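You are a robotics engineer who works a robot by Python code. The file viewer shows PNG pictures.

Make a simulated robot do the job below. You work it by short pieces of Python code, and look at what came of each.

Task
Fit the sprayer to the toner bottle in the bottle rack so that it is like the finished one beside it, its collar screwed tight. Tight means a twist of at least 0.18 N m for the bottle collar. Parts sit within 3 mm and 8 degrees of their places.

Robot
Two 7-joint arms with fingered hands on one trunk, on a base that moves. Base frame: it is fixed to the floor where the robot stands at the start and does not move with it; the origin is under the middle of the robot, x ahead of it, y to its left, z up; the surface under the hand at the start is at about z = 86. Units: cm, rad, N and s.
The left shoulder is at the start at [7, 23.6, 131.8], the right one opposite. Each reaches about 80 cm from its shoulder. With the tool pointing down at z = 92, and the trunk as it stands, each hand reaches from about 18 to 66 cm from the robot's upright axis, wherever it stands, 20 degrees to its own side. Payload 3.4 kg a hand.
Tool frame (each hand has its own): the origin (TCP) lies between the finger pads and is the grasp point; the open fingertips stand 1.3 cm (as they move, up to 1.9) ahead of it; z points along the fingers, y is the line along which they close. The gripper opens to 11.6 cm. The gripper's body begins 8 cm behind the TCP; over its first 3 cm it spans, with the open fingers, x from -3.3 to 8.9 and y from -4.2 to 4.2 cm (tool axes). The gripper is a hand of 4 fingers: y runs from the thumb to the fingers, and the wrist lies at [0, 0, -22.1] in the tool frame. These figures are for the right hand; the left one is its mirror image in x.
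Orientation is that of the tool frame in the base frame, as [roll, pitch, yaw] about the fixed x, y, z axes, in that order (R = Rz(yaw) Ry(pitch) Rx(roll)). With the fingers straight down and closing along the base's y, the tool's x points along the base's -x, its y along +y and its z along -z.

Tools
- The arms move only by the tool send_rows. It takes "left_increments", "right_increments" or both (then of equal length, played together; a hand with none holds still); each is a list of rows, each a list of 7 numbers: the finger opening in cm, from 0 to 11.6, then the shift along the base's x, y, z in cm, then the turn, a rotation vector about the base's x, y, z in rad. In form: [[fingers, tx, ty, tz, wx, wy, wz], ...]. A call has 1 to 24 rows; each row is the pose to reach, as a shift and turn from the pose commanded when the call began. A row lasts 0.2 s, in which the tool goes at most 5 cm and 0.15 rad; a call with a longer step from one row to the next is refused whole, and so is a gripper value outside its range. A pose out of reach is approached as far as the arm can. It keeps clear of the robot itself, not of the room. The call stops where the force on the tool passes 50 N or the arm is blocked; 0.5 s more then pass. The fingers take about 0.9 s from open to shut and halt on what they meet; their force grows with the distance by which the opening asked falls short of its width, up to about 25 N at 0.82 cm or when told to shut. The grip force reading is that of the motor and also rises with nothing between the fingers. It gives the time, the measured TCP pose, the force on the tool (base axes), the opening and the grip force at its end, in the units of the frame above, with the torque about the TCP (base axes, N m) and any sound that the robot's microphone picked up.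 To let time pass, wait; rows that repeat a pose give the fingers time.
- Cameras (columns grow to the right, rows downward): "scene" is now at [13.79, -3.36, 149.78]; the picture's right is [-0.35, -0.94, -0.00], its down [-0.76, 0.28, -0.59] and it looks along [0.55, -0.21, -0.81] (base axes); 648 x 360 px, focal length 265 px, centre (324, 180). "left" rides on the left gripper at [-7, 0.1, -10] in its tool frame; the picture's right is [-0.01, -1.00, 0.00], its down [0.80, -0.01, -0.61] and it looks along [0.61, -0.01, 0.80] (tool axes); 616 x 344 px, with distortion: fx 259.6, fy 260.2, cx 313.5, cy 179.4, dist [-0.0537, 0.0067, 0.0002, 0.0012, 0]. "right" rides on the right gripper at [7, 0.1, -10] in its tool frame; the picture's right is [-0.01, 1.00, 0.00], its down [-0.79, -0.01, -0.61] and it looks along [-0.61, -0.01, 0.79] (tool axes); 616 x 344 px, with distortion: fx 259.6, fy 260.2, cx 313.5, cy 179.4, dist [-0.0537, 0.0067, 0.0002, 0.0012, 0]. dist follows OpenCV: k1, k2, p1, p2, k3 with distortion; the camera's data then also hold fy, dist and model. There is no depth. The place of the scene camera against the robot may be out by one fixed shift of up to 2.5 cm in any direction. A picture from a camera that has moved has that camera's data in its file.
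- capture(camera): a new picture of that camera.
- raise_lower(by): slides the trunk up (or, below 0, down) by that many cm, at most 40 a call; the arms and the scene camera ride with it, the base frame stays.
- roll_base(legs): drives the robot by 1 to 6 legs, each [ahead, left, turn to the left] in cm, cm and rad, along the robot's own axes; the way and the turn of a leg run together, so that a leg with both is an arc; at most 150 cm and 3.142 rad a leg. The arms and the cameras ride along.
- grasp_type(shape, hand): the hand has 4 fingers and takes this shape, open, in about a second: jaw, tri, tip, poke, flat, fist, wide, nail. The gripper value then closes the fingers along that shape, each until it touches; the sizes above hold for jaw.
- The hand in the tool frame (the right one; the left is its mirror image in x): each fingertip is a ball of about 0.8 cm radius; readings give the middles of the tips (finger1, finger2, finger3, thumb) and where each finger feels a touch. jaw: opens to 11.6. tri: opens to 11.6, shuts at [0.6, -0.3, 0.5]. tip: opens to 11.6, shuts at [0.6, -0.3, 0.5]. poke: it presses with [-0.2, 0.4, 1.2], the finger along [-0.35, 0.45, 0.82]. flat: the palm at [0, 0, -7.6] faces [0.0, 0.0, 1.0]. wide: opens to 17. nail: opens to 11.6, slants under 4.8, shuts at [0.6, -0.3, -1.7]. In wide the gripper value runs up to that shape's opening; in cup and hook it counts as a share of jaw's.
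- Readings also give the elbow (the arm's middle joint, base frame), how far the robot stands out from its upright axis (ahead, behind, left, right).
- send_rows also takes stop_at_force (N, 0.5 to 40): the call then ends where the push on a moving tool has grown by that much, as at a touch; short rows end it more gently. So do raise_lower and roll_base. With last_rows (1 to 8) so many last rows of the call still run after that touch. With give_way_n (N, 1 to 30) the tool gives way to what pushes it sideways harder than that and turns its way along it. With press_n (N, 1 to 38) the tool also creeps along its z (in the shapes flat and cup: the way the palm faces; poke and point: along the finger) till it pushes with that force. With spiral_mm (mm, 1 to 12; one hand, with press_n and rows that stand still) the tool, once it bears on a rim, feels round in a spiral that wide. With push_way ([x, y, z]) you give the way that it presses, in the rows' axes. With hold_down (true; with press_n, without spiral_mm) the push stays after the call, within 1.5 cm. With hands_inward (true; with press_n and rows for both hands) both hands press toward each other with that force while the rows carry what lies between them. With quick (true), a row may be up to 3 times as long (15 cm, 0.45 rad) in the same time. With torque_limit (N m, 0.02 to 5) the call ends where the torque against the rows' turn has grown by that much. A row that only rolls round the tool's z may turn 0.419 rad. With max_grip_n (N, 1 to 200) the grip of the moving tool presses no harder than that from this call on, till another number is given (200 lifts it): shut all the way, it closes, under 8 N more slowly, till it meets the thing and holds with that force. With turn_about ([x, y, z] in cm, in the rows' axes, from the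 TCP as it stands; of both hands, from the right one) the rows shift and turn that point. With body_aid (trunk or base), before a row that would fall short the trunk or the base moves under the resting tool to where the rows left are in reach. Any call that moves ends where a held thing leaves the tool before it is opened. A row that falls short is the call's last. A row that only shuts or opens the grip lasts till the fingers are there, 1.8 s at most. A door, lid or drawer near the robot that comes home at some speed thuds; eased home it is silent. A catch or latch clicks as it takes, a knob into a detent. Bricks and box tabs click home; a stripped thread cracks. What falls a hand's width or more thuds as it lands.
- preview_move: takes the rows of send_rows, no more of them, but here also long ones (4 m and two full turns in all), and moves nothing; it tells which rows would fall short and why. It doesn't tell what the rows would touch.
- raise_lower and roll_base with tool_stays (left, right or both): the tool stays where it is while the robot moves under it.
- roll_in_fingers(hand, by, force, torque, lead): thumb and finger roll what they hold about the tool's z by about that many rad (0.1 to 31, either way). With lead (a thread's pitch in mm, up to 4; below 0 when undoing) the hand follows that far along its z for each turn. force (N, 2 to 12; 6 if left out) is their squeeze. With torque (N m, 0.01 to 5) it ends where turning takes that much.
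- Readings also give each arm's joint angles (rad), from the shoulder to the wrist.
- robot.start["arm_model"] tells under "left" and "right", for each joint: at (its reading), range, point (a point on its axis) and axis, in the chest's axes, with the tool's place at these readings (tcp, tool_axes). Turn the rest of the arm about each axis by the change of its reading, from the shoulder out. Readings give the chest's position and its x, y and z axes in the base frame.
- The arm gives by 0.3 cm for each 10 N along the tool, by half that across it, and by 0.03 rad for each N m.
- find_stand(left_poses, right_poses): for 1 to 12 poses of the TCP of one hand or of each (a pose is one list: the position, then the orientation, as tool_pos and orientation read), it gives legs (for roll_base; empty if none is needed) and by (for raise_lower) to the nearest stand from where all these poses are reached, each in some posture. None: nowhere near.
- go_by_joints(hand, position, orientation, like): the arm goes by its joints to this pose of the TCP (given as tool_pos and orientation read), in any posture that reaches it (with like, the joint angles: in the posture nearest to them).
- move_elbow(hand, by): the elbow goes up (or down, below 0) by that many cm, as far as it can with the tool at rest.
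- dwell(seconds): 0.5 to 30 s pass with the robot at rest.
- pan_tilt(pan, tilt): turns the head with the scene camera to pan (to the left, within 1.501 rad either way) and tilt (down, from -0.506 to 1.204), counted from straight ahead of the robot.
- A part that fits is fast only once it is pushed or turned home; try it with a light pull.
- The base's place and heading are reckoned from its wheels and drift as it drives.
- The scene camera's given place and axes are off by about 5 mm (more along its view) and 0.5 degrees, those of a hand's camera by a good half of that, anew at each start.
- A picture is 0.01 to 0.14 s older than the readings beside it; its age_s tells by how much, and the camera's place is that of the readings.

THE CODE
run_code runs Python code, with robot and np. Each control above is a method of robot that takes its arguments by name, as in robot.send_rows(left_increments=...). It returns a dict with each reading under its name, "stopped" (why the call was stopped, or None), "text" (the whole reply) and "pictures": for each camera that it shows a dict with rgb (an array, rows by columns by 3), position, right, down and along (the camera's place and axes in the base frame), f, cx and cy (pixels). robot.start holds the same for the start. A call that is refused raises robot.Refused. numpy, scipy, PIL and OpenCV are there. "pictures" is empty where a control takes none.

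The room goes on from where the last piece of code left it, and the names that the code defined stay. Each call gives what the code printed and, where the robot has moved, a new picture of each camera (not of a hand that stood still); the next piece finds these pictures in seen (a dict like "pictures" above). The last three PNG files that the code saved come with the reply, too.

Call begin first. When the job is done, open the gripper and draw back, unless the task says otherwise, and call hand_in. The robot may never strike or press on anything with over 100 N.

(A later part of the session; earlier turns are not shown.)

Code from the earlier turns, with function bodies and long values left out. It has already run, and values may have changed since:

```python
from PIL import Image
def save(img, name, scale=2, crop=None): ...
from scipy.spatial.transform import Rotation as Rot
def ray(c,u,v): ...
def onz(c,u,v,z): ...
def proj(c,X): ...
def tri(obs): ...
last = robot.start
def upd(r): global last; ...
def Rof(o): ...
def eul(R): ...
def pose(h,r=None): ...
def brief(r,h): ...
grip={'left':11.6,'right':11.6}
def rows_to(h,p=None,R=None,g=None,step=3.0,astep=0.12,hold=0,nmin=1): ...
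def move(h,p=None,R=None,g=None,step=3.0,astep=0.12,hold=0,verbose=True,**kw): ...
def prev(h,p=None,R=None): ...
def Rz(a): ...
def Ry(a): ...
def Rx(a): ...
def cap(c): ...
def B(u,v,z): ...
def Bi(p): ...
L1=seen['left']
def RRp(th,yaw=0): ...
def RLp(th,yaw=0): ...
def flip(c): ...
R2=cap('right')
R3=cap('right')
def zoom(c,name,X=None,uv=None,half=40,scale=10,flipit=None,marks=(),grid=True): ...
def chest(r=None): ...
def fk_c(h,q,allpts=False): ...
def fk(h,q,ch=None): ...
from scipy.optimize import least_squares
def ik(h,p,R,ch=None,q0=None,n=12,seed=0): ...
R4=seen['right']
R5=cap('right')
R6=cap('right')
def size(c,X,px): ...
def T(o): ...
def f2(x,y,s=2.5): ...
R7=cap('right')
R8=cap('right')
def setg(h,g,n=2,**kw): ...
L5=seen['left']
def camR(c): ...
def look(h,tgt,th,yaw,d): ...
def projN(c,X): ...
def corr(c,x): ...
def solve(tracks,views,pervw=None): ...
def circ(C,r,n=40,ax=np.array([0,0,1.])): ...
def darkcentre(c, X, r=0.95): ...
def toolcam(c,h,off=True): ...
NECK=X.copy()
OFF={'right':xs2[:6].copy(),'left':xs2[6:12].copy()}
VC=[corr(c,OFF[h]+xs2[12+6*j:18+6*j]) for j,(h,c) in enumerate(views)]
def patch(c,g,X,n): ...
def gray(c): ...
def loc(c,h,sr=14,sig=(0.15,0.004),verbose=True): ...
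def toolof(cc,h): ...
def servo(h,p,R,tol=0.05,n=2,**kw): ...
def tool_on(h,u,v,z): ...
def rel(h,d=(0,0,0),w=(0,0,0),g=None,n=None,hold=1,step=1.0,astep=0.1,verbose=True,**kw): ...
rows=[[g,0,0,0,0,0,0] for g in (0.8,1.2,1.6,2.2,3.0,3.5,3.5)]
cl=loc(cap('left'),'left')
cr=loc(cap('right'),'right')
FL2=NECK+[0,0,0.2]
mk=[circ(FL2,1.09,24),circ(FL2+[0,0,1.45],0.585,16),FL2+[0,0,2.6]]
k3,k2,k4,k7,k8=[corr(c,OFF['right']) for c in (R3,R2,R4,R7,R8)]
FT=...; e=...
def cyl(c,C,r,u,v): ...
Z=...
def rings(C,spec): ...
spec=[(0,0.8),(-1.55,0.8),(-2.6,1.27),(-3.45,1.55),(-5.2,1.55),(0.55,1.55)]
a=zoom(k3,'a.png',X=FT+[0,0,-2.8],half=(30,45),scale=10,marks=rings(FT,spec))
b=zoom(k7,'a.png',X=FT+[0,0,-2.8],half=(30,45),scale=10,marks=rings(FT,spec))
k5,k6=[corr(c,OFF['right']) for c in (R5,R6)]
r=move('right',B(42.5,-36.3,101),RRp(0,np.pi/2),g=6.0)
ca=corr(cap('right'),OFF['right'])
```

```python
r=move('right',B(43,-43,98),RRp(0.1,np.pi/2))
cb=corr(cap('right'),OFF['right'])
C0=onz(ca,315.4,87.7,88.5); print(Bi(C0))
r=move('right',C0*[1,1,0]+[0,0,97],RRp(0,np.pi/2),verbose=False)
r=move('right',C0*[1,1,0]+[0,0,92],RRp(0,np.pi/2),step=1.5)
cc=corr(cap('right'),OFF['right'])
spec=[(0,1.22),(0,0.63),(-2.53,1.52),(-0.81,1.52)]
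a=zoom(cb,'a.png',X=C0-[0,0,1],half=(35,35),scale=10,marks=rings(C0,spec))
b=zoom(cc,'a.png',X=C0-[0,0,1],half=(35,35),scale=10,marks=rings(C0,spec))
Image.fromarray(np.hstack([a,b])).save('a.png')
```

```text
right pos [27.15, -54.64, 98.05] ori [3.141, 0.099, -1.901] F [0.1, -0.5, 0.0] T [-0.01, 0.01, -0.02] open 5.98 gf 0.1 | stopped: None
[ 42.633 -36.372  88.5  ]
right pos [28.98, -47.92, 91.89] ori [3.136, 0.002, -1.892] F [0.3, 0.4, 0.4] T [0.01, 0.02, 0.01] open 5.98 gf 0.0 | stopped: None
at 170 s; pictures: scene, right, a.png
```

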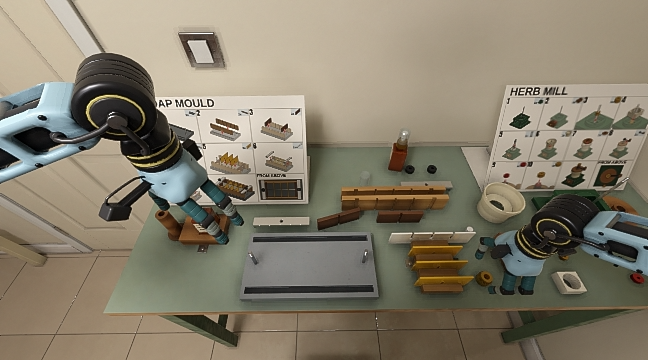

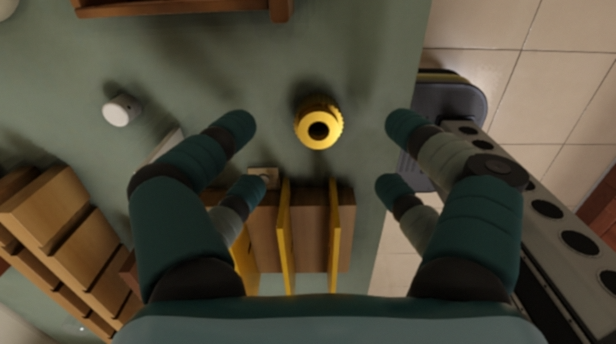

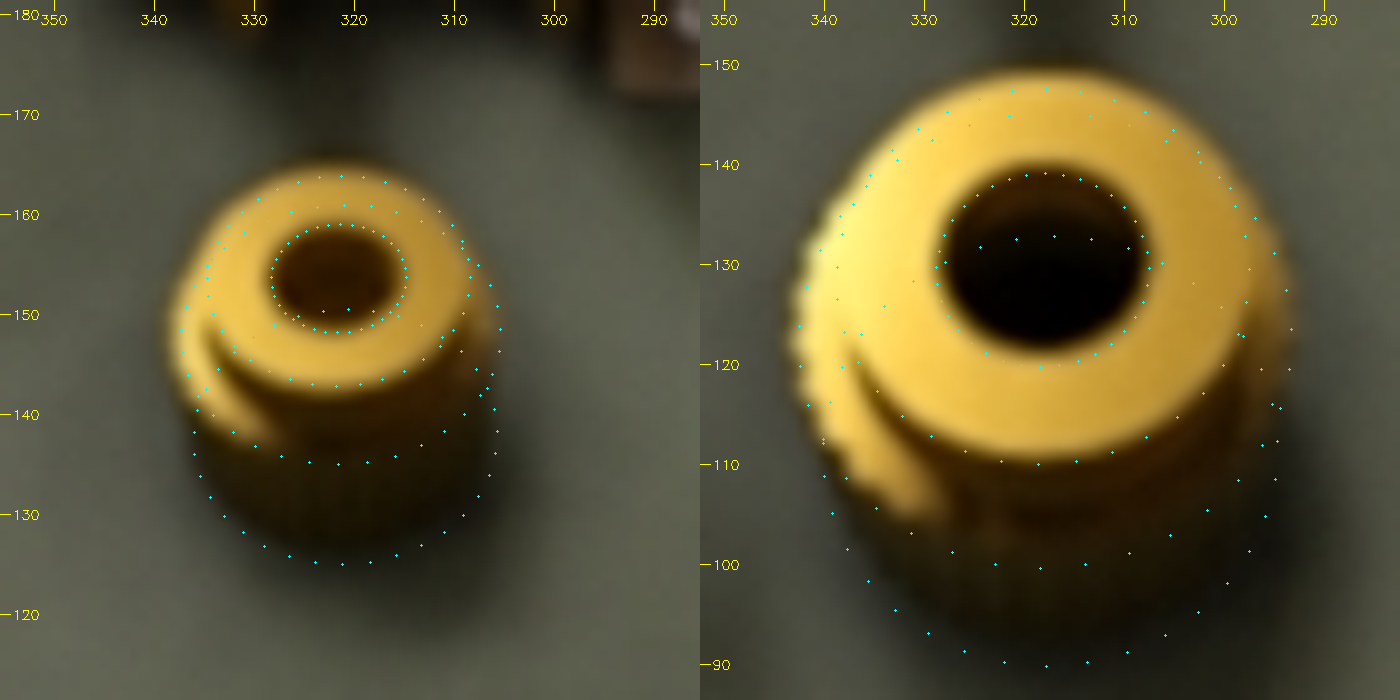

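```python
C0,e=tri([(ca,315.4,87.7),(cb,321.9,153.6),(cc,318.0,130.7)]); print(Bi(C0),e)
Cn=onz(cc,318.0,130.7,C0[2])
pt,Rt=toolof(cc,'right'); print(Rt.T@(Cn-pt),Bi(pt))
cr=cc; print('mid of near tips',tool_on('right',(256+385.5)/2,128,0.45))
rel('right',(Cn-pt)*[1,1,0],g=4.6,hold=3)
rel('right',[0,0,87.85-pt[2]],step=0.4,stop_at_force=3)
cd=corr(cap('right'),OFF['right']); pt,Rt=toolof(cd,'right'); print(Bi(pt),last['right_fingertips'])
tc=toolcam(cd,'right')
zoom(tc,'a.png',X=[0,0,0],half=(90,60),scale=7,marks=[circ([0,0,pt[2]-C0[2]],r_,36) for r_ in (0.63,1.24)])
```

```text
[ 42.624 -36.343  88.486] [0.02, 0.03, 0.05]
[0.144 0.029 3.363] [ 42.686 -36.15   91.849]
mid of near tips [1.762 0.111 0.45 ]
right pos [28.86, -48.11, 91.97] ori [3.136, 0.002, -1.892] F [0.2, -0.7, -0.6] T [-0.02, 0.02, 0.01] open 4.31 gf 0.0 | stopped: None
right pos [28.79, -47.97, 87.98] ori [3.136, 0.002, -1.892] F [-0.9, -0.1, 0.1] T [0.01, -0.02, -0.01] open 4.38 gf 0.0 | stopped: None
[ 42.581 -36.255  87.939] [[1.89, 3.12, 0.46], [-1.86, 3.15, 0.46], [-1.88, -3.11, 0.51], [1.9, -3.02, 0.52]]
at 174 s; pictures: scene, right, a.png
```

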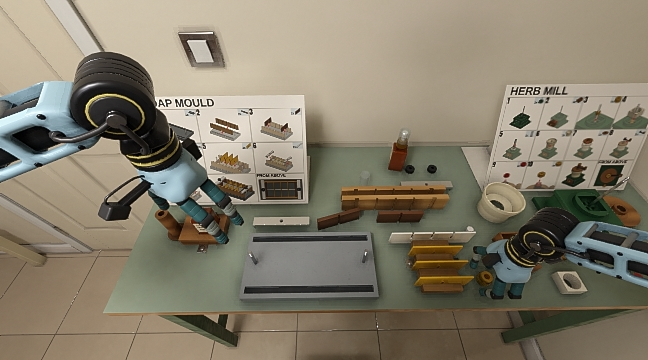

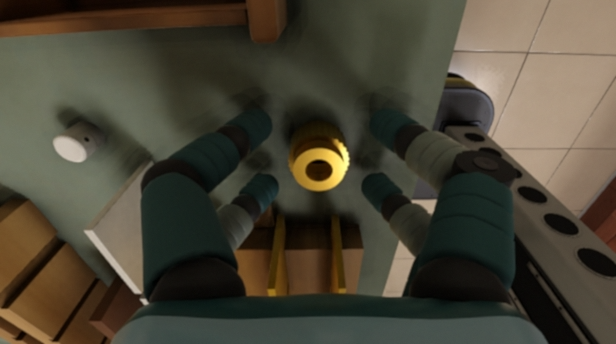

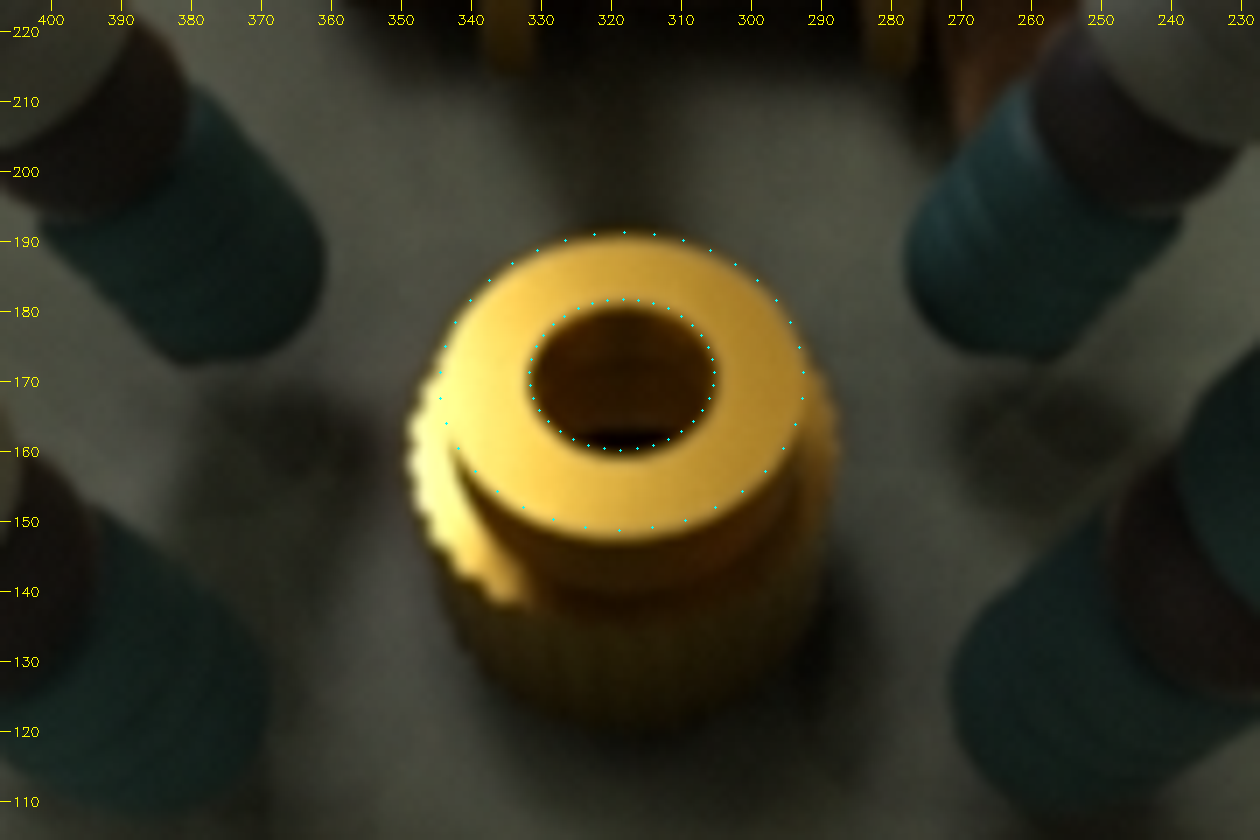

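```python
rel('right',Rt@np.array([0.04,0,0.15]),n=2,stop_at_force=3)
grip['right']=0.0
r=upd(robot.send_rows(right_increments=[[0,0,0,0,0,0,0]]*3,max_grip_n=7))
brief(r,'right'); print(r['right_fingertips'],r['right_touch'],r['right_mean force'])
r=upd(robot.send_rows(right_increments=[[0,0,0,0,0,0,0]]*3,max_grip_n=14))
brief(r,'right'); print(r['right_fingertips'],r['right_touch'],r['right_mean force'])
cd=corr(cap('right'),OFF['right']); pt,Rt=toolof(cd,'right'); print(Bi(pt))
tc=toolcam(cd,'right')
zoom(tc,'a.png',X=[0,0,0],half=(70,55),scale=8,marks=[circ([0,0,pt[2]-C0[2]],r_,36) for r_ in (0.63,1.24)])
```

```text
right pos [28.82, -48.15, 87.8] ori [3.136, 0.002, -1.892] F [0.6, 1.4, -0.1] T [-0.02, 0.0, -0.01] open 4.38 gf 0.1 | stopped: None
right pos [28.82, -48.16, 87.81] ori [3.136, 0.002, -1.892] F [0.3, 0.8, -0.3] T [-0.01, 0.02, 0.02] open 0.02 gf 6.3 | stopped: None
[[1.87, 0.71, 0.42], [-1.87, 1.02, 0.43], [-1.9, -0.94, 0.47], [1.89, 0.0, 0.34]] [[1.55, 0.57, 0.37], [-1.56, 0.89, 0.51], [-1.55, -0.69, 0.48], None] [0.07, -0.03, 0.02]
right pos [28.74, -48.13, 87.99] ori [3.136, 0.0, -1.892] F [0.1, -1.1, 4.2] T [-0.01, 0.07, -0.01] open 0.02 gf 14.0 | stopped: None
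[[1.87, 0.71, 0.42], [-2.01, 0.86, 0.42], [-1.89, -0.43, 0.2], [1.87, 0.03, 0.18]] [[1.59, 0.73, 0.81], [-1.43, 0.95, 1.26], [-1.47, -0.11, 0.41], None] [0.3, -0.17, 1.49]
[ 42.695 -36.436  87.884]
at 179 s; pictures: scene, right, a.png
```

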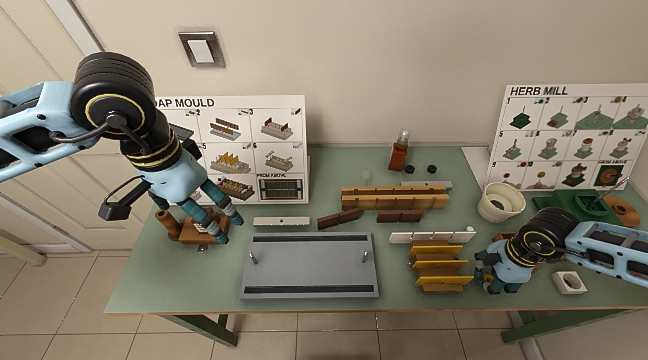

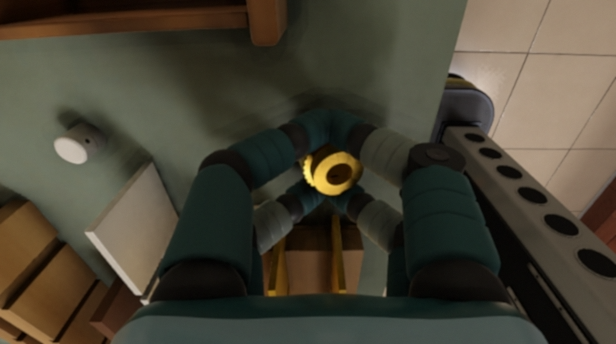

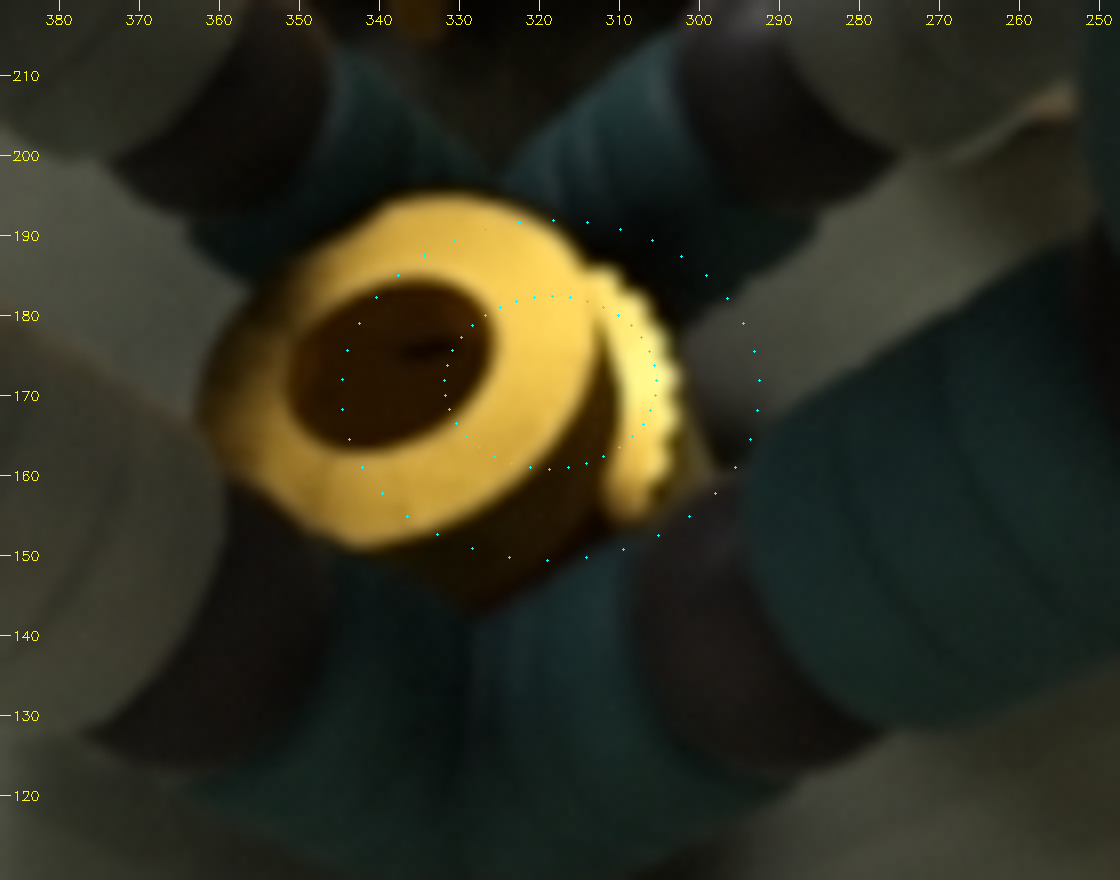

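```python
r=upd(robot.send_rows(right_increments=[[0,0,0,0,0,0,0]]*3,max_grip_n=5))
rows=[[g,0,0,0,0,0,0] for g in (0.3,0.3,0.6,0.6,0.9,0.9,1.2,1.2,1.5,1.8,2.1,2.5,3.0,3.5,4.0,4.6,4.6)]
grip['right']=4.6
r=upd(robot.send_rows(right_increments=rows)); brief(r,'right')
cd=corr(cap('right'),OFF['right']); pt,Rt=toolof(cd,'right'); print(Bi(pt))
tc=toolcam(cd,'right')
zoom(tc,'a.png',X=[0,0,0],half=(70,55),scale=8,marks=[circ([0,0,pt[2]-C0[2]],r_,36) for r_ in (0.63,1.24)])
```

```text
right pos [28.76, -48.18, 88.03] ori [3.136, 0.002, -1.892] F [0.2, 0.5, 0.1] T [-0.02, 0.04, -0.02] open 4.65 gf 0.1 | stopped: None
[ 42.737 -36.47   87.919]
at 185 s; pictures: scene, right, a.png
```

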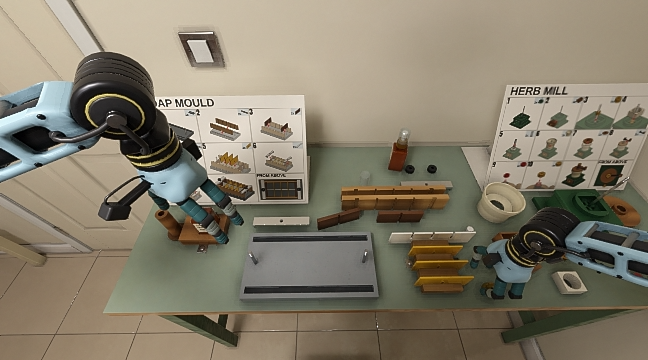

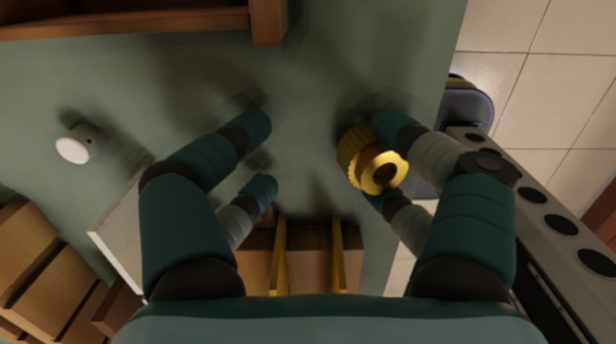

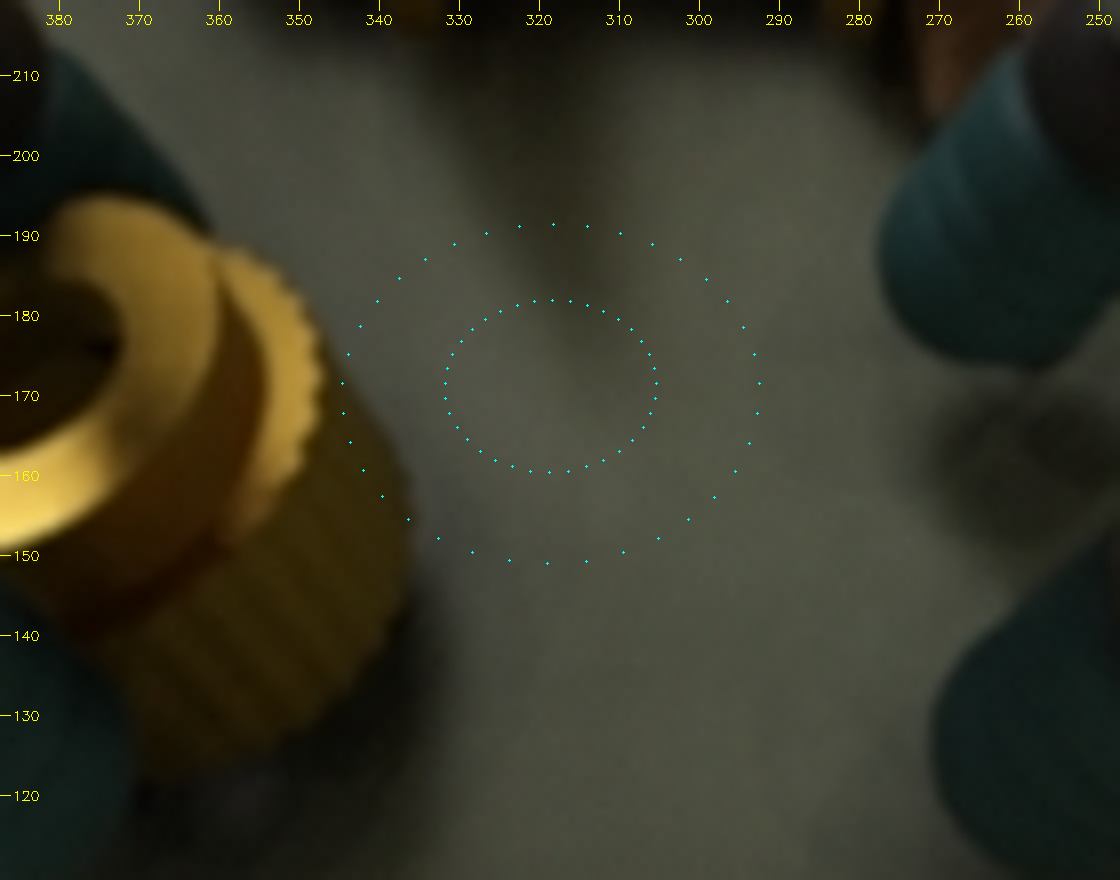

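```python
r=upd(robot.dwell(seconds=1.5)); print(r['text'])
cd=corr(cap('right'),OFF['right']); tc=toolcam(cd,'right')
zoom(tc,'a.png',uv=(375,155),half=(70,55),scale=8)
zoom(cap('scene'),'b.png',uv=(497,278),half=(45,35),scale=12)
print('edge',Bi(onz(cd,462,20,86)),Bi(onz(cd,392,290,86)))
```

```text
clock: 186.7
left_tool_pos: [50.66, 6.6, 112.9]
left_orientation: [3.139, -0.002, -0.825]
left_wrist_force: [-0.5, -0.5, 0.1]
left_mean force: [-0.15, 0.05, -0.02]
left_wrist_torque: [0.02, -0.03, -0.02]
left_opening: 11.64
left_finger_force: 0.0
left_shape: tip
left_fingertips: [[-1.91, 6.67, 0.46], [1.86, 6.62, 0.49], [1.85, -6.61, 0.43], [-1.92, -6.65, 0.46]]
left_joint angles: [1.368, 1.082, -1.281, 2.227, -1.58, 1.712, 2.204]
left_elbow: [43.99, 36.46, 130.73]
right_tool_pos: [28.76, -48.18, 88.04]
right_orientation: [3.136, 0.002, -1.892]
right_wrist_force: [-0.4, -0.1, -0.1]
right_mean force: [0.11, -0.01, -0.01]
right_wrist_torque: [-0.03, 0.01, -0.02]
right_opening: 4.51
right_finger_force: 0.1
right_shape: jaw
right_fingertips: [[1.87, 3.14, 0.54], [-1.95, 3.15, 0.52], [-1.96, -3.16, 0.55], [1.78, -3.02, 0.48]]
right_touch: [[1.42, 3.13, 0.33], [-1.47, 3.0, 0.37], -, -]
right_joint angles: [1.068, 1.386, -1.772, 1.873, -1.913, 0.949, 0.599]
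right_elbow: [5.11, -52.27, 128.83]
trunk travel left (down, up): [-83.7, 10.3]
robot x, y, heading: [8.32, -0.54, -0.332]
stands out: [43.8, 26.3, 53.0, 56.4]
chest position: [8.42, -0.65, 133.03]
chest axes: [[0.946, -0.3242, -0.002], [0.3242, 0.946, 0.0005], [0.0018, -0.0011, 1.0]]
head pan, tilt: [0.0, 0.901]
edge [ 36.575 -42.434  86.   ] [ 35.761 -20.921  86.   ]
at 187 s; pictures: scene, a.png, b.png
```

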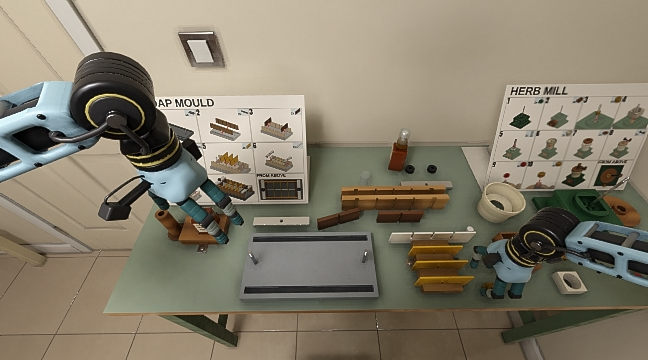

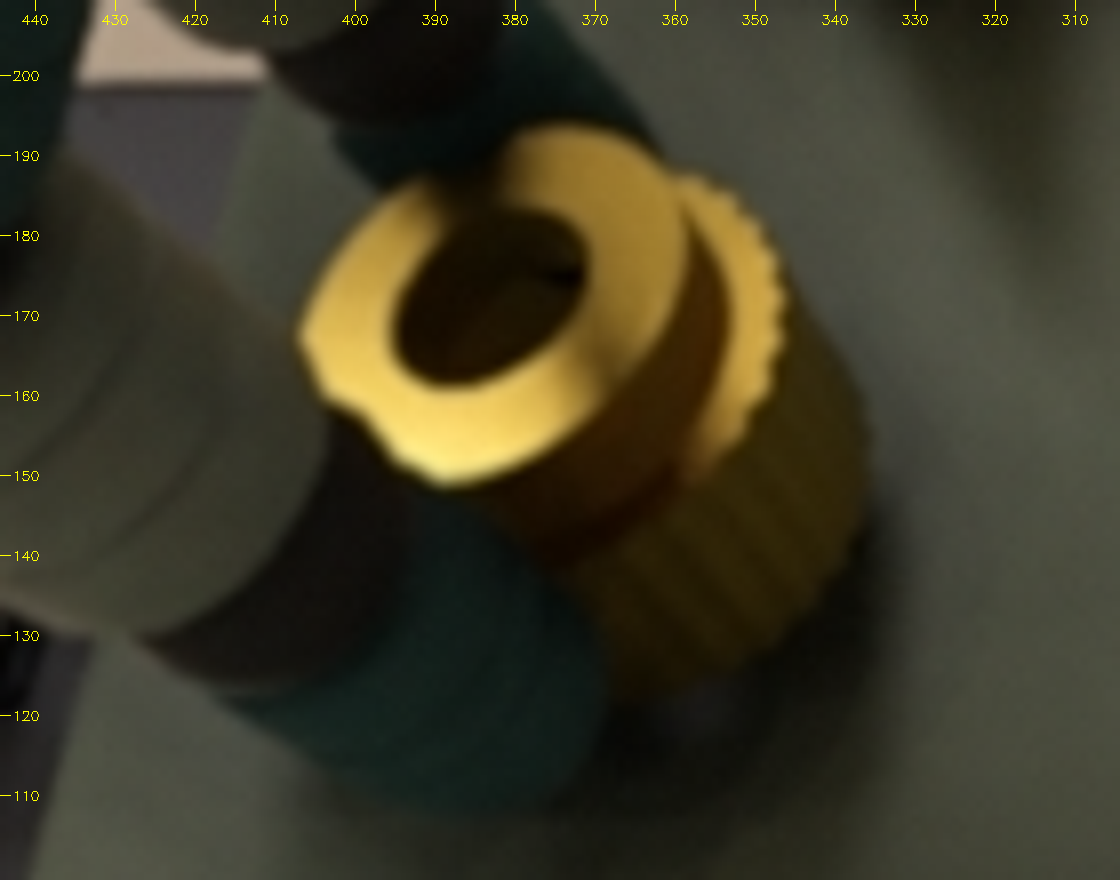

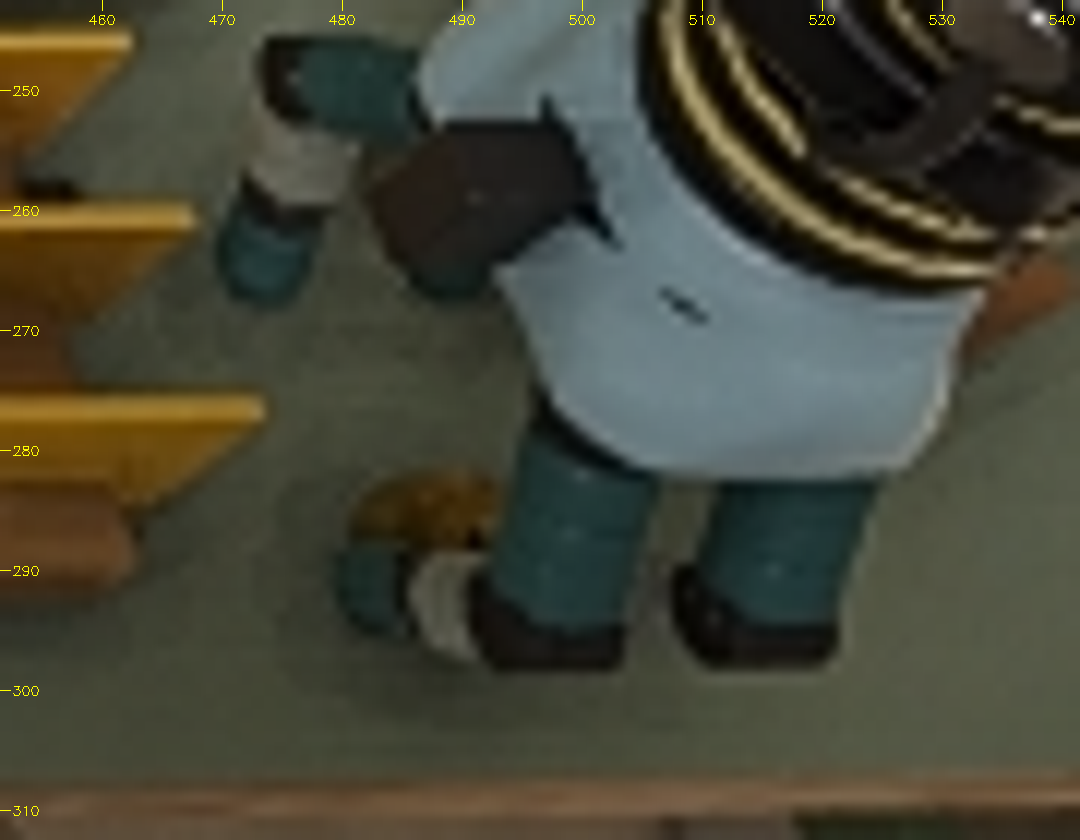

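```python
def fit_circles(c,pts,x0,spec):
    # pts: {ring name: [(u,v),..]}, spec: {name:(depth below top, r)}; x=(top centre, tilt about x, tilt about y); axis points up from the part
    def ax(x): return Rot.from_rotvec([x[3],x[4],0]).as_matrix()@x0[1]
    def f(x):
        a=ax(x); out=[]
        for k,L in pts.items():
            d,r_=spec[k]; uv=projN(c,circ(x[:3]-a*d,r_,720,a))[0]
            for q in L: out.append(np.sqrt(((uv-q)**2).sum(1).min()+0.01))
        return np.array(out)
    r=least_squares(f,np.r_[x0[0],0,0],diff_step=None,x_scale=[.1,.1,.1,.05,.05])
    return r.x[:3],ax(r.x),np.sqrt((r.fun**2).mean())
def zp(x,y,uv=(375,155),half=(70,55),s=8):   # flipped zoom px -> picture px
    return (uv[0]+half[0]-(x+0.5)/s-0.5, uv[1]+half[1]-(y+0.5)/s-0.5)
CS={'hole':(0,0.63),'top':(0,1.23),'step':(0.81,1.52),'bot':(2.53,1.52)}
pts={'hole':[zp(*q) for q in [(392,328),(450,387),(560,335),(591,262),(530,208),(420,262)]],
     'top':[zp(*q) for q in [(298,338),(360,228),(565,123),(660,170),(688,240),(600,410),(450,487)]],
     'step':[zp(*q) for q in [(725,195),(783,300),(752,415)]],
     'bot':[zp(*q) for q in [(868,440),(840,570),(750,665),(650,697)]]}
a0=np.array([0,np.sin(.5),-np.cos(.5)])
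Ct,At,e=fit_circles(tc,pts,(np.array([0,3.3,-0.7]),a0),CS); print(Ct,At,e,np.degrees(np.arccos(-At[2])))
print('bottom centre',Ct-2.53*At,'lowest z',circ(Ct-2.53*At,1.52,60,At)[:,2].max())
piv=np.array([0,3.06,0.35]); print('pivot depth below top',(Ct-piv)@At,'off-axis',np.linalg.norm(np.cross(piv-Ct,At)))
def colrings(C,A): return [circ(C-A*d,r_,40,A) for d,r_ in CS.values()]
zoom(tc,'a.png',uv=(375,155),half=(70,55),scale=8,marks=colrings(Ct,At))
```

```text
[ 0.052  3.035 -0.757] [ 0.046  0.252 -0.967] 0.3808036091117957 14.848412057784122
bottom centre [-0.065  2.398  1.688] lowest z 2.0778648213673656
pivot depth below top 1.0663741392409536 off-axis 0.3030483810613234
at 187 s; pictures: a.png
```

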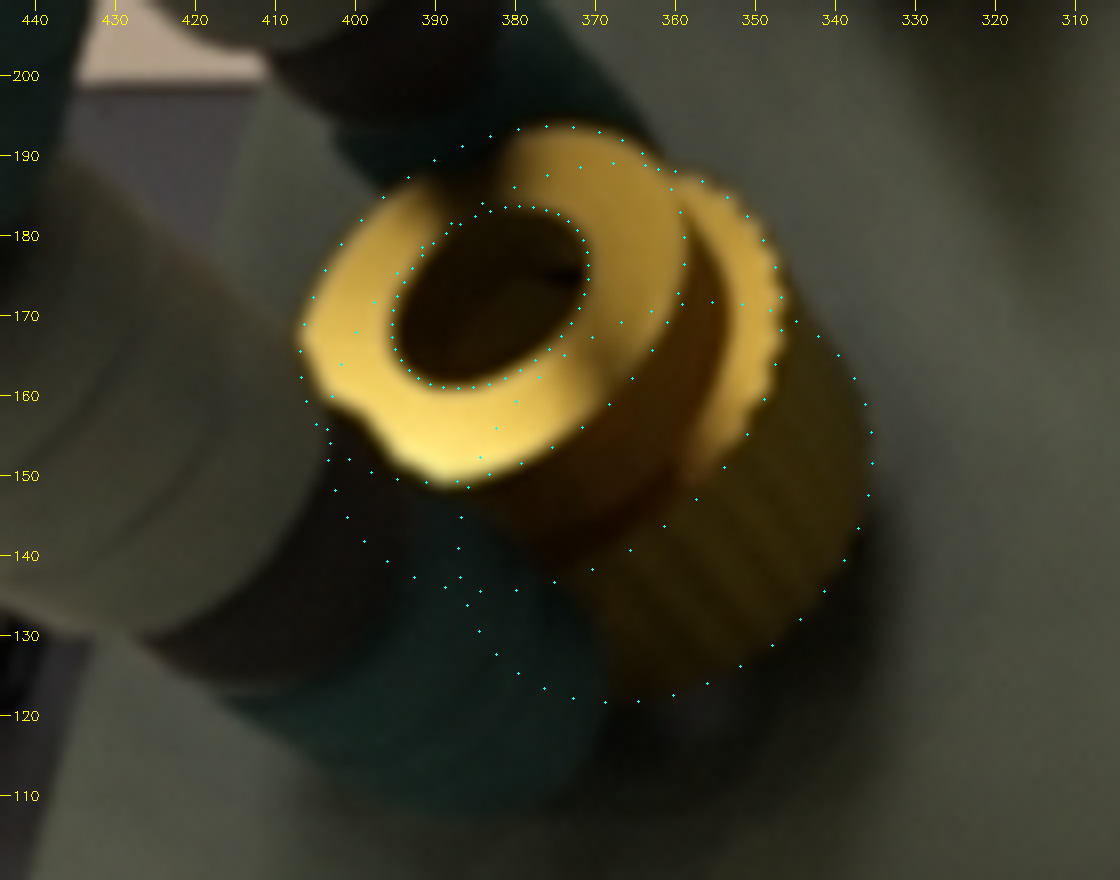

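```python
r=rel('right',B(1.2,0,-0.1),n=8,stop_at_force=4)
r=rel('right',B(0.2,0,-0.3),n=6,stop_at_force=5)
r=upd(robot.dwell(seconds=1.5)); print(r['right_mean force'],r['right_touch'],r['right_fingertips'],r['right_tool_pos'])
cd=corr(cap('right'),OFF['right']); tc=toolcam(cd,'right')
zoom(tc,'a.png',uv=(375,155),half=(70,55),scale=8,marks=colrings(Ct,At))
```

```text
right pos [29.95, -48.44, 87.65] ori [3.136, 0.002, -1.892] F [0.2, -0.3, 1.0] T [0.04, 0.03, 0.01] open 4.61 gf 0.0 | stopped: None
right pos [30.14, -48.36, 87.5] ori [3.133, 0.002, -1.894] F [-0.4, -0.1, 3.9] T [0.07, 0.12, -0.03] open 4.6 gf 0.0 | stopped: None
[-1.21, 0.32, 3.8] [[1.41, 3.31, 0.61], [-1.44, 3.45, 0.36], None, None] [[1.9, 3.07, 0.43], [-1.87, 3.13, 0.35], [-1.96, -3.16, 0.55], [1.78, -3.02, 0.48]] [30.08, -48.41, 87.39]
at 192 s; pictures: scene, right, a.png
```

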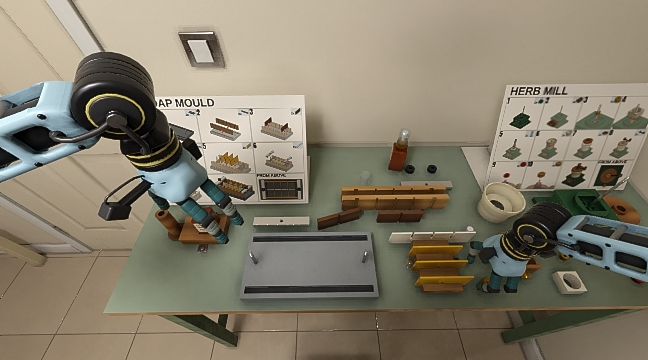

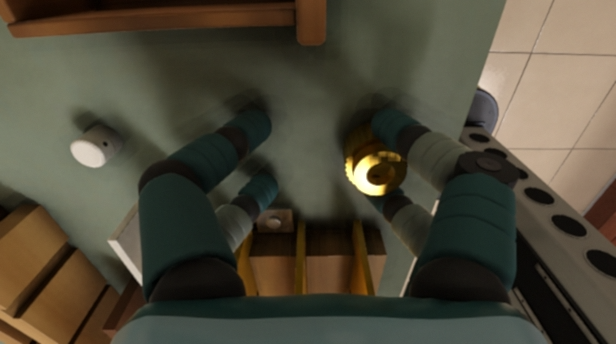

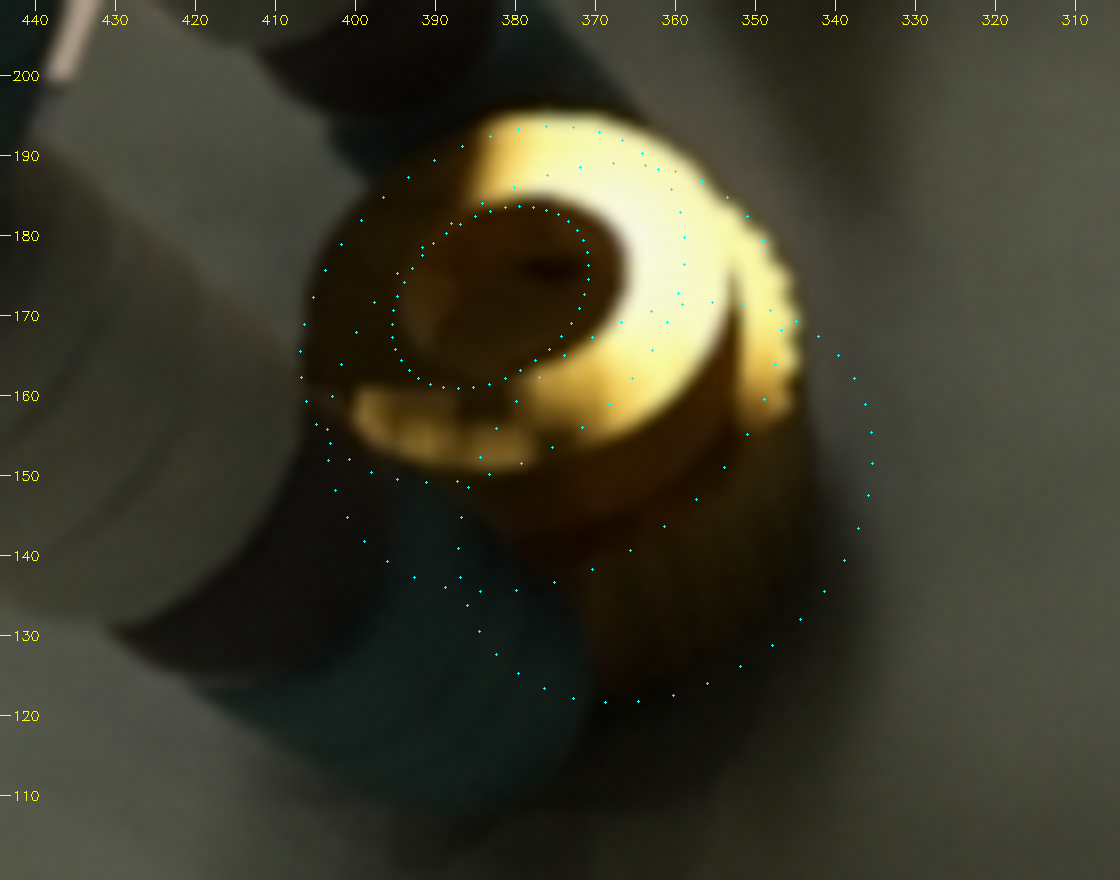

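```python
r=rel('right',B(0,0,-0.1),n=2,hold=3,stop_at_force=4)
print(r['right_touch'])
c1=corr(cap('right'),OFF['right'])
r=rel('right',B(0,0,0.65),n=6,hold=3)
print(r['right_touch'],r['right_fingertips'])
c2=corr(cap('right'),OFF['right'])
r=upd(robot.dwell(seconds=25)); print(r['right_mean force'],r['right_touch'],r['right_fingertips'],r['right_tool_pos'])
c3=corr(cap('right'),OFF['right'])
ims=[zoom(toolcam(c,'right'),'a.png',uv=(375,160),half=(40,45),scale=8,marks=colrings(Ct,At)) for c in (c1,c2,c3)]
Image.fromarray(np.hstack(ims)).save('a.png')
```

```text
right pos [30.04, -48.41, 87.34] ori [3.133, 0.002, -1.894] F [-1.2, 0.2, 3.2] T [0.06, 0.11, 0.0] open 4.55 gf 0.1 | stopped: None
[[1.42, 3.21, 0.53], [-1.53, 3.11, 0.3], None, None]
right pos [30.15, -48.54, 87.87] ori [3.137, 0.002, -1.893] F [-0.7, 0.8, 0.3] T [0.01, 0.0, 0.0] open 4.61 gf 0.1 | stopped: None
[[1.37, 3.2, 0.1], [-1.55, 3.13, 0.21], None, None] [[1.95, 3.16, 0.47], [-1.85, 3.15, 0.49], [-1.96, -3.16, 0.55], [1.78, -3.02, 0.48]]
[0.07, 0.03, -0.12] [[1.43, 3.18, 0.22], [-1.41, 3.23, 0.21], None, None] [[1.95, 3.16, 0.47], [-1.85, 3.15, 0.49], [-1.96, -3.16, 0.55], [1.78, -3.02, 0.48]] [30.15, -48.53, 87.86]
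at 220 s; pictures: scene, right, a.png
```

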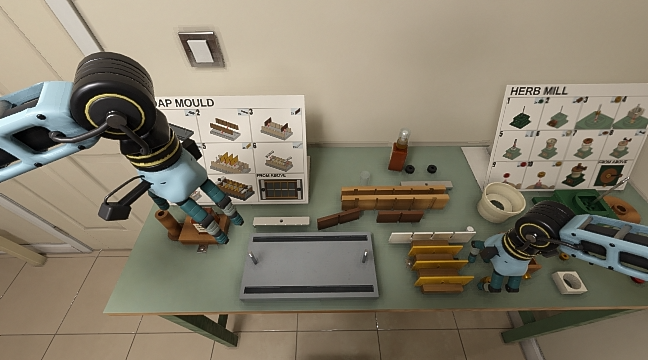

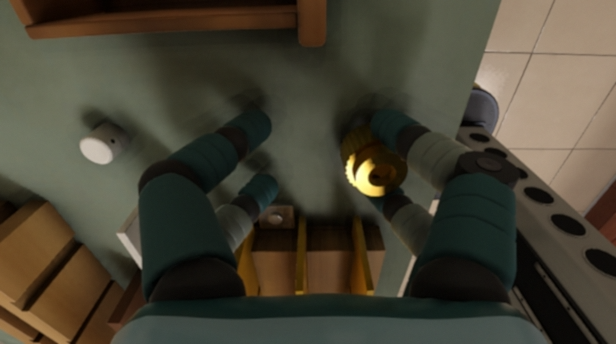

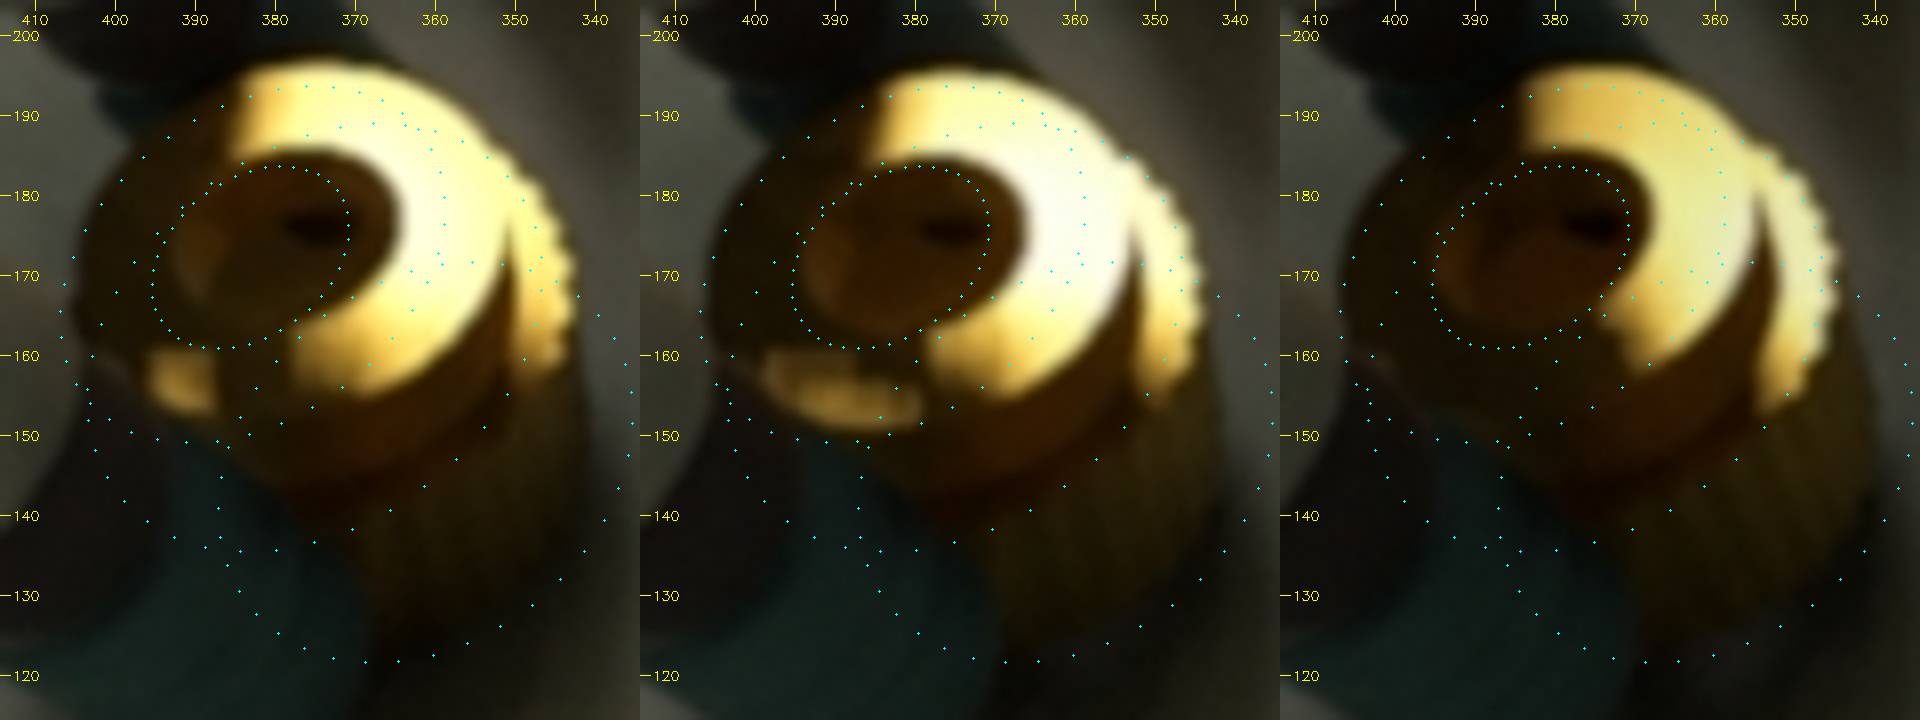

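```python
r=rel('right',B(0,0,-0.4),n=4,stop_at_force=3)
ims=[]
for sh in ('poke','flat','fist','wide','jaw'):
    r=upd(robot.grasp_type(shape=sh,hand='left'))
    print(sh,r['left_opening'],r['left_fingertips'])
    ims.append(flip(cap('left')))
save(np.vstack([np.hstack(ims[:2]),np.hstack(ims[2:4])]),'a.png',1.2)
```

```text
right pos [30.18, -48.49, 87.67] ori [3.137, 0.002, -1.893] F [-0.8, 0.9, 0.1] T [0.0, 0.04, 0.03] open 4.58 gf 0.1 | stopped: None
poke 0.02 [[-1.93, 1.01, -1.88], [2.02, 1.15, -1.72], [1.88, -1.17, -1.6], [-0.28, 0.38, 0.68]]
flat 0.02 [[-1.92, 1.7, 1.32], [1.85, 1.22, 1.37], [1.84, -1.23, 1.31], [-0.9, 1.66, 0.29]]
fist 0.02 [[-1.95, -1.46, 0.15], [1.87, 0.51, 1.11], [1.93, -0.43, 1.11], [-0.87, -0.21, 0.59]]
wide 14.14 [[-1.91, 7.44, 0.19], [1.84, 7.12, 0.32], [1.9, -7.17, 0.32], [-1.7, -8.98, -0.97]]
jaw 11.56 [[-1.92, 6.71, 0.49], [1.93, 6.63, 0.38], [1.87, -6.78, 0.42], [-1.78, -6.76, 0.34]]
at 227 s; pictures: scene, right, a.png
```

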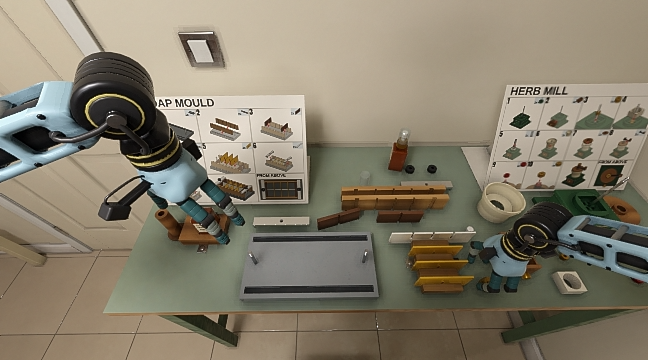

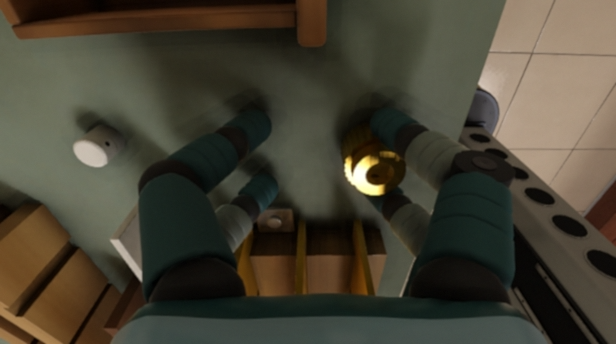

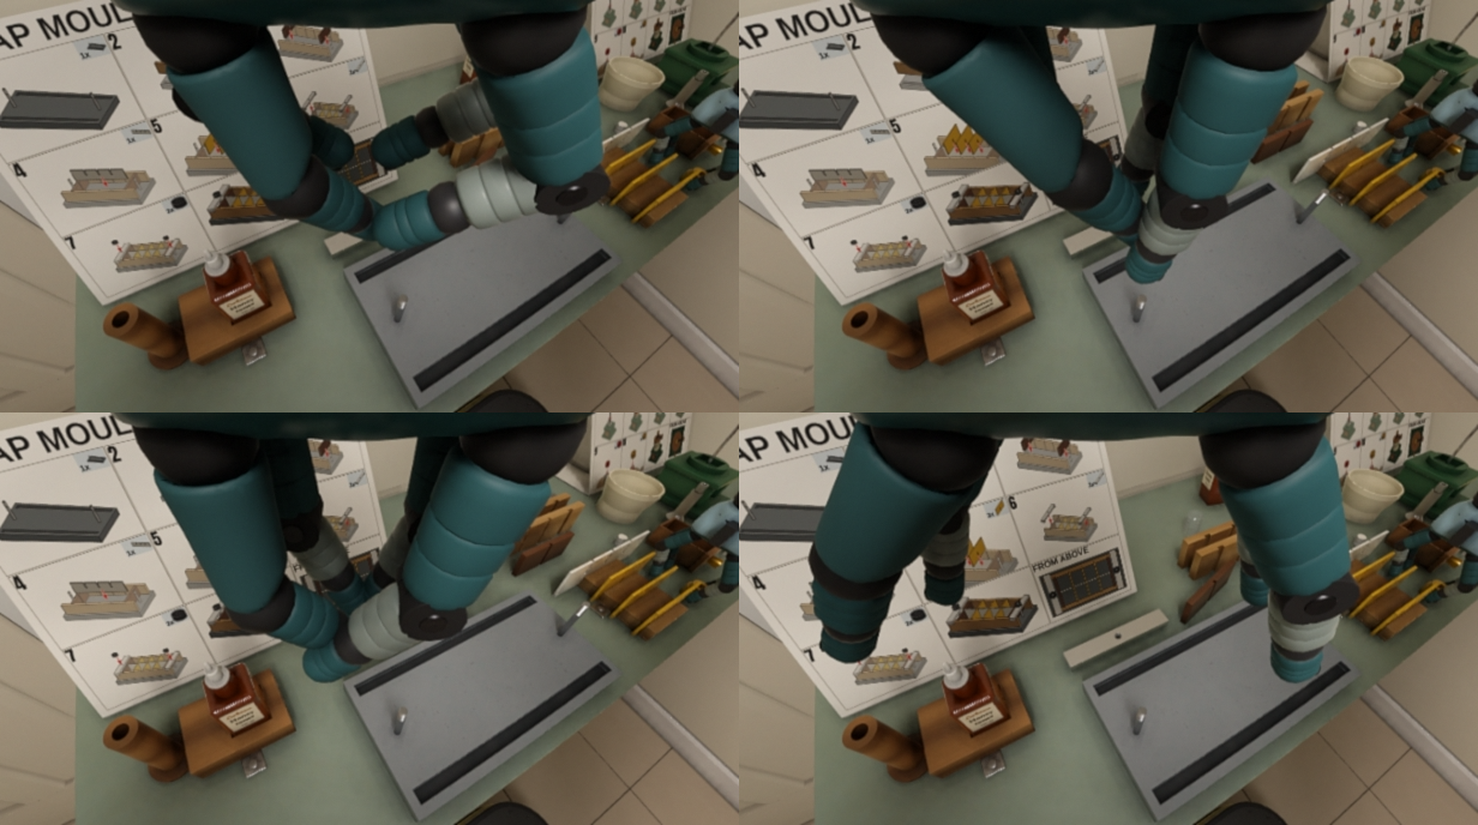

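```python
r=upd(robot.grasp_type(shape='tip',hand='left')); grip['left']=11.6
r=move('left',B(42,34,113),RLp(0,-0.9),verbose=False)
r=rel('right',[0,0,3],step=0.6); print(r['right_touch'])
r=rel('right',[0,0,14],step=2.0); print(r['right_touch'])
r=move('right',B(42,-18,106),None,step=2.5); print(r['right_touch'])
r=upd(robot.roll_base(legs=[[0,42,0]]))
print(r['robot x, y, heading'],Bi([*r['robot x, y, heading'][:2],0]),r['stopped'],r['right_touch'])
print(Bi(pose('left')[0]),Bi(pose('right')[0]),r['right_joint angles'])
print('rack corners',[Bi(onz(VC[12],*q,89.06)) for q in ((290,120),(290,49))])
for z in (106,87.5): print(ik('right',B(44.5,44,z),RRp(0,5*np.pi/4),q0=np.array([1.4,0.7,-1.5,1.9,-1.7,1.3,-1.0]),n=0))
```

```text
right pos [30.12, -48.48, 90.53] ori [3.137, 0.002, -1.896] F [0.1, 0.0, -0.3] T [-0.02, 0.03, -0.01] open 4.62 gf 0.1 | stopped: None
[[1.51, 3.19, 0.09], [-1.42, 3.2, 0.1], None, None]
right pos [30.06, -48.59, 104.53] ori [3.137, 0.002, -1.896] F [-0.4, -0.7, -0.3] T [0.01, 0.01, 0.01] open 4.61 gf 0.1 | stopped: None
[[1.4, 3.16, 0.08], [-1.44, 3.29, 0.1], None, None]
right pos [34.09, -30.47, 105.97] ori [3.136, 0.0, -1.894] F [-0.1, 0.8, -0.6] T [0.03, -0.01, 0.0] open 4.57 gf 0.1 | stopped: None
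[[1.42, 3.35, 0.18], [-1.36, 3.36, 0.13], None, None]
[21.75, 39.07, -0.33] [ 8.136 43.97   0.   ] None [[1.3, 3.1, 0.46], [-1.34, 3.08, 0.43], None, None]
[ 42.106  75.782 112.98 ] [ 42.132  23.968 106.13 ] [1.365, 1.14, -1.538, 2.347, -1.737, 1.522, 1.203]
rack corners [array([59.708, 38.27 , 89.06 ]), array([51.848, 38.605, 89.06 ])]
[array([ 1.668,  0.32 , -1.81 ,  1.912, -1.552,  1.342, -0.782])]
[array([ 1.126,  0.258, -1.827,  1.599, -2.037,  1.241, -0.885])]
at 252 s; pictures: scene, right, left
```

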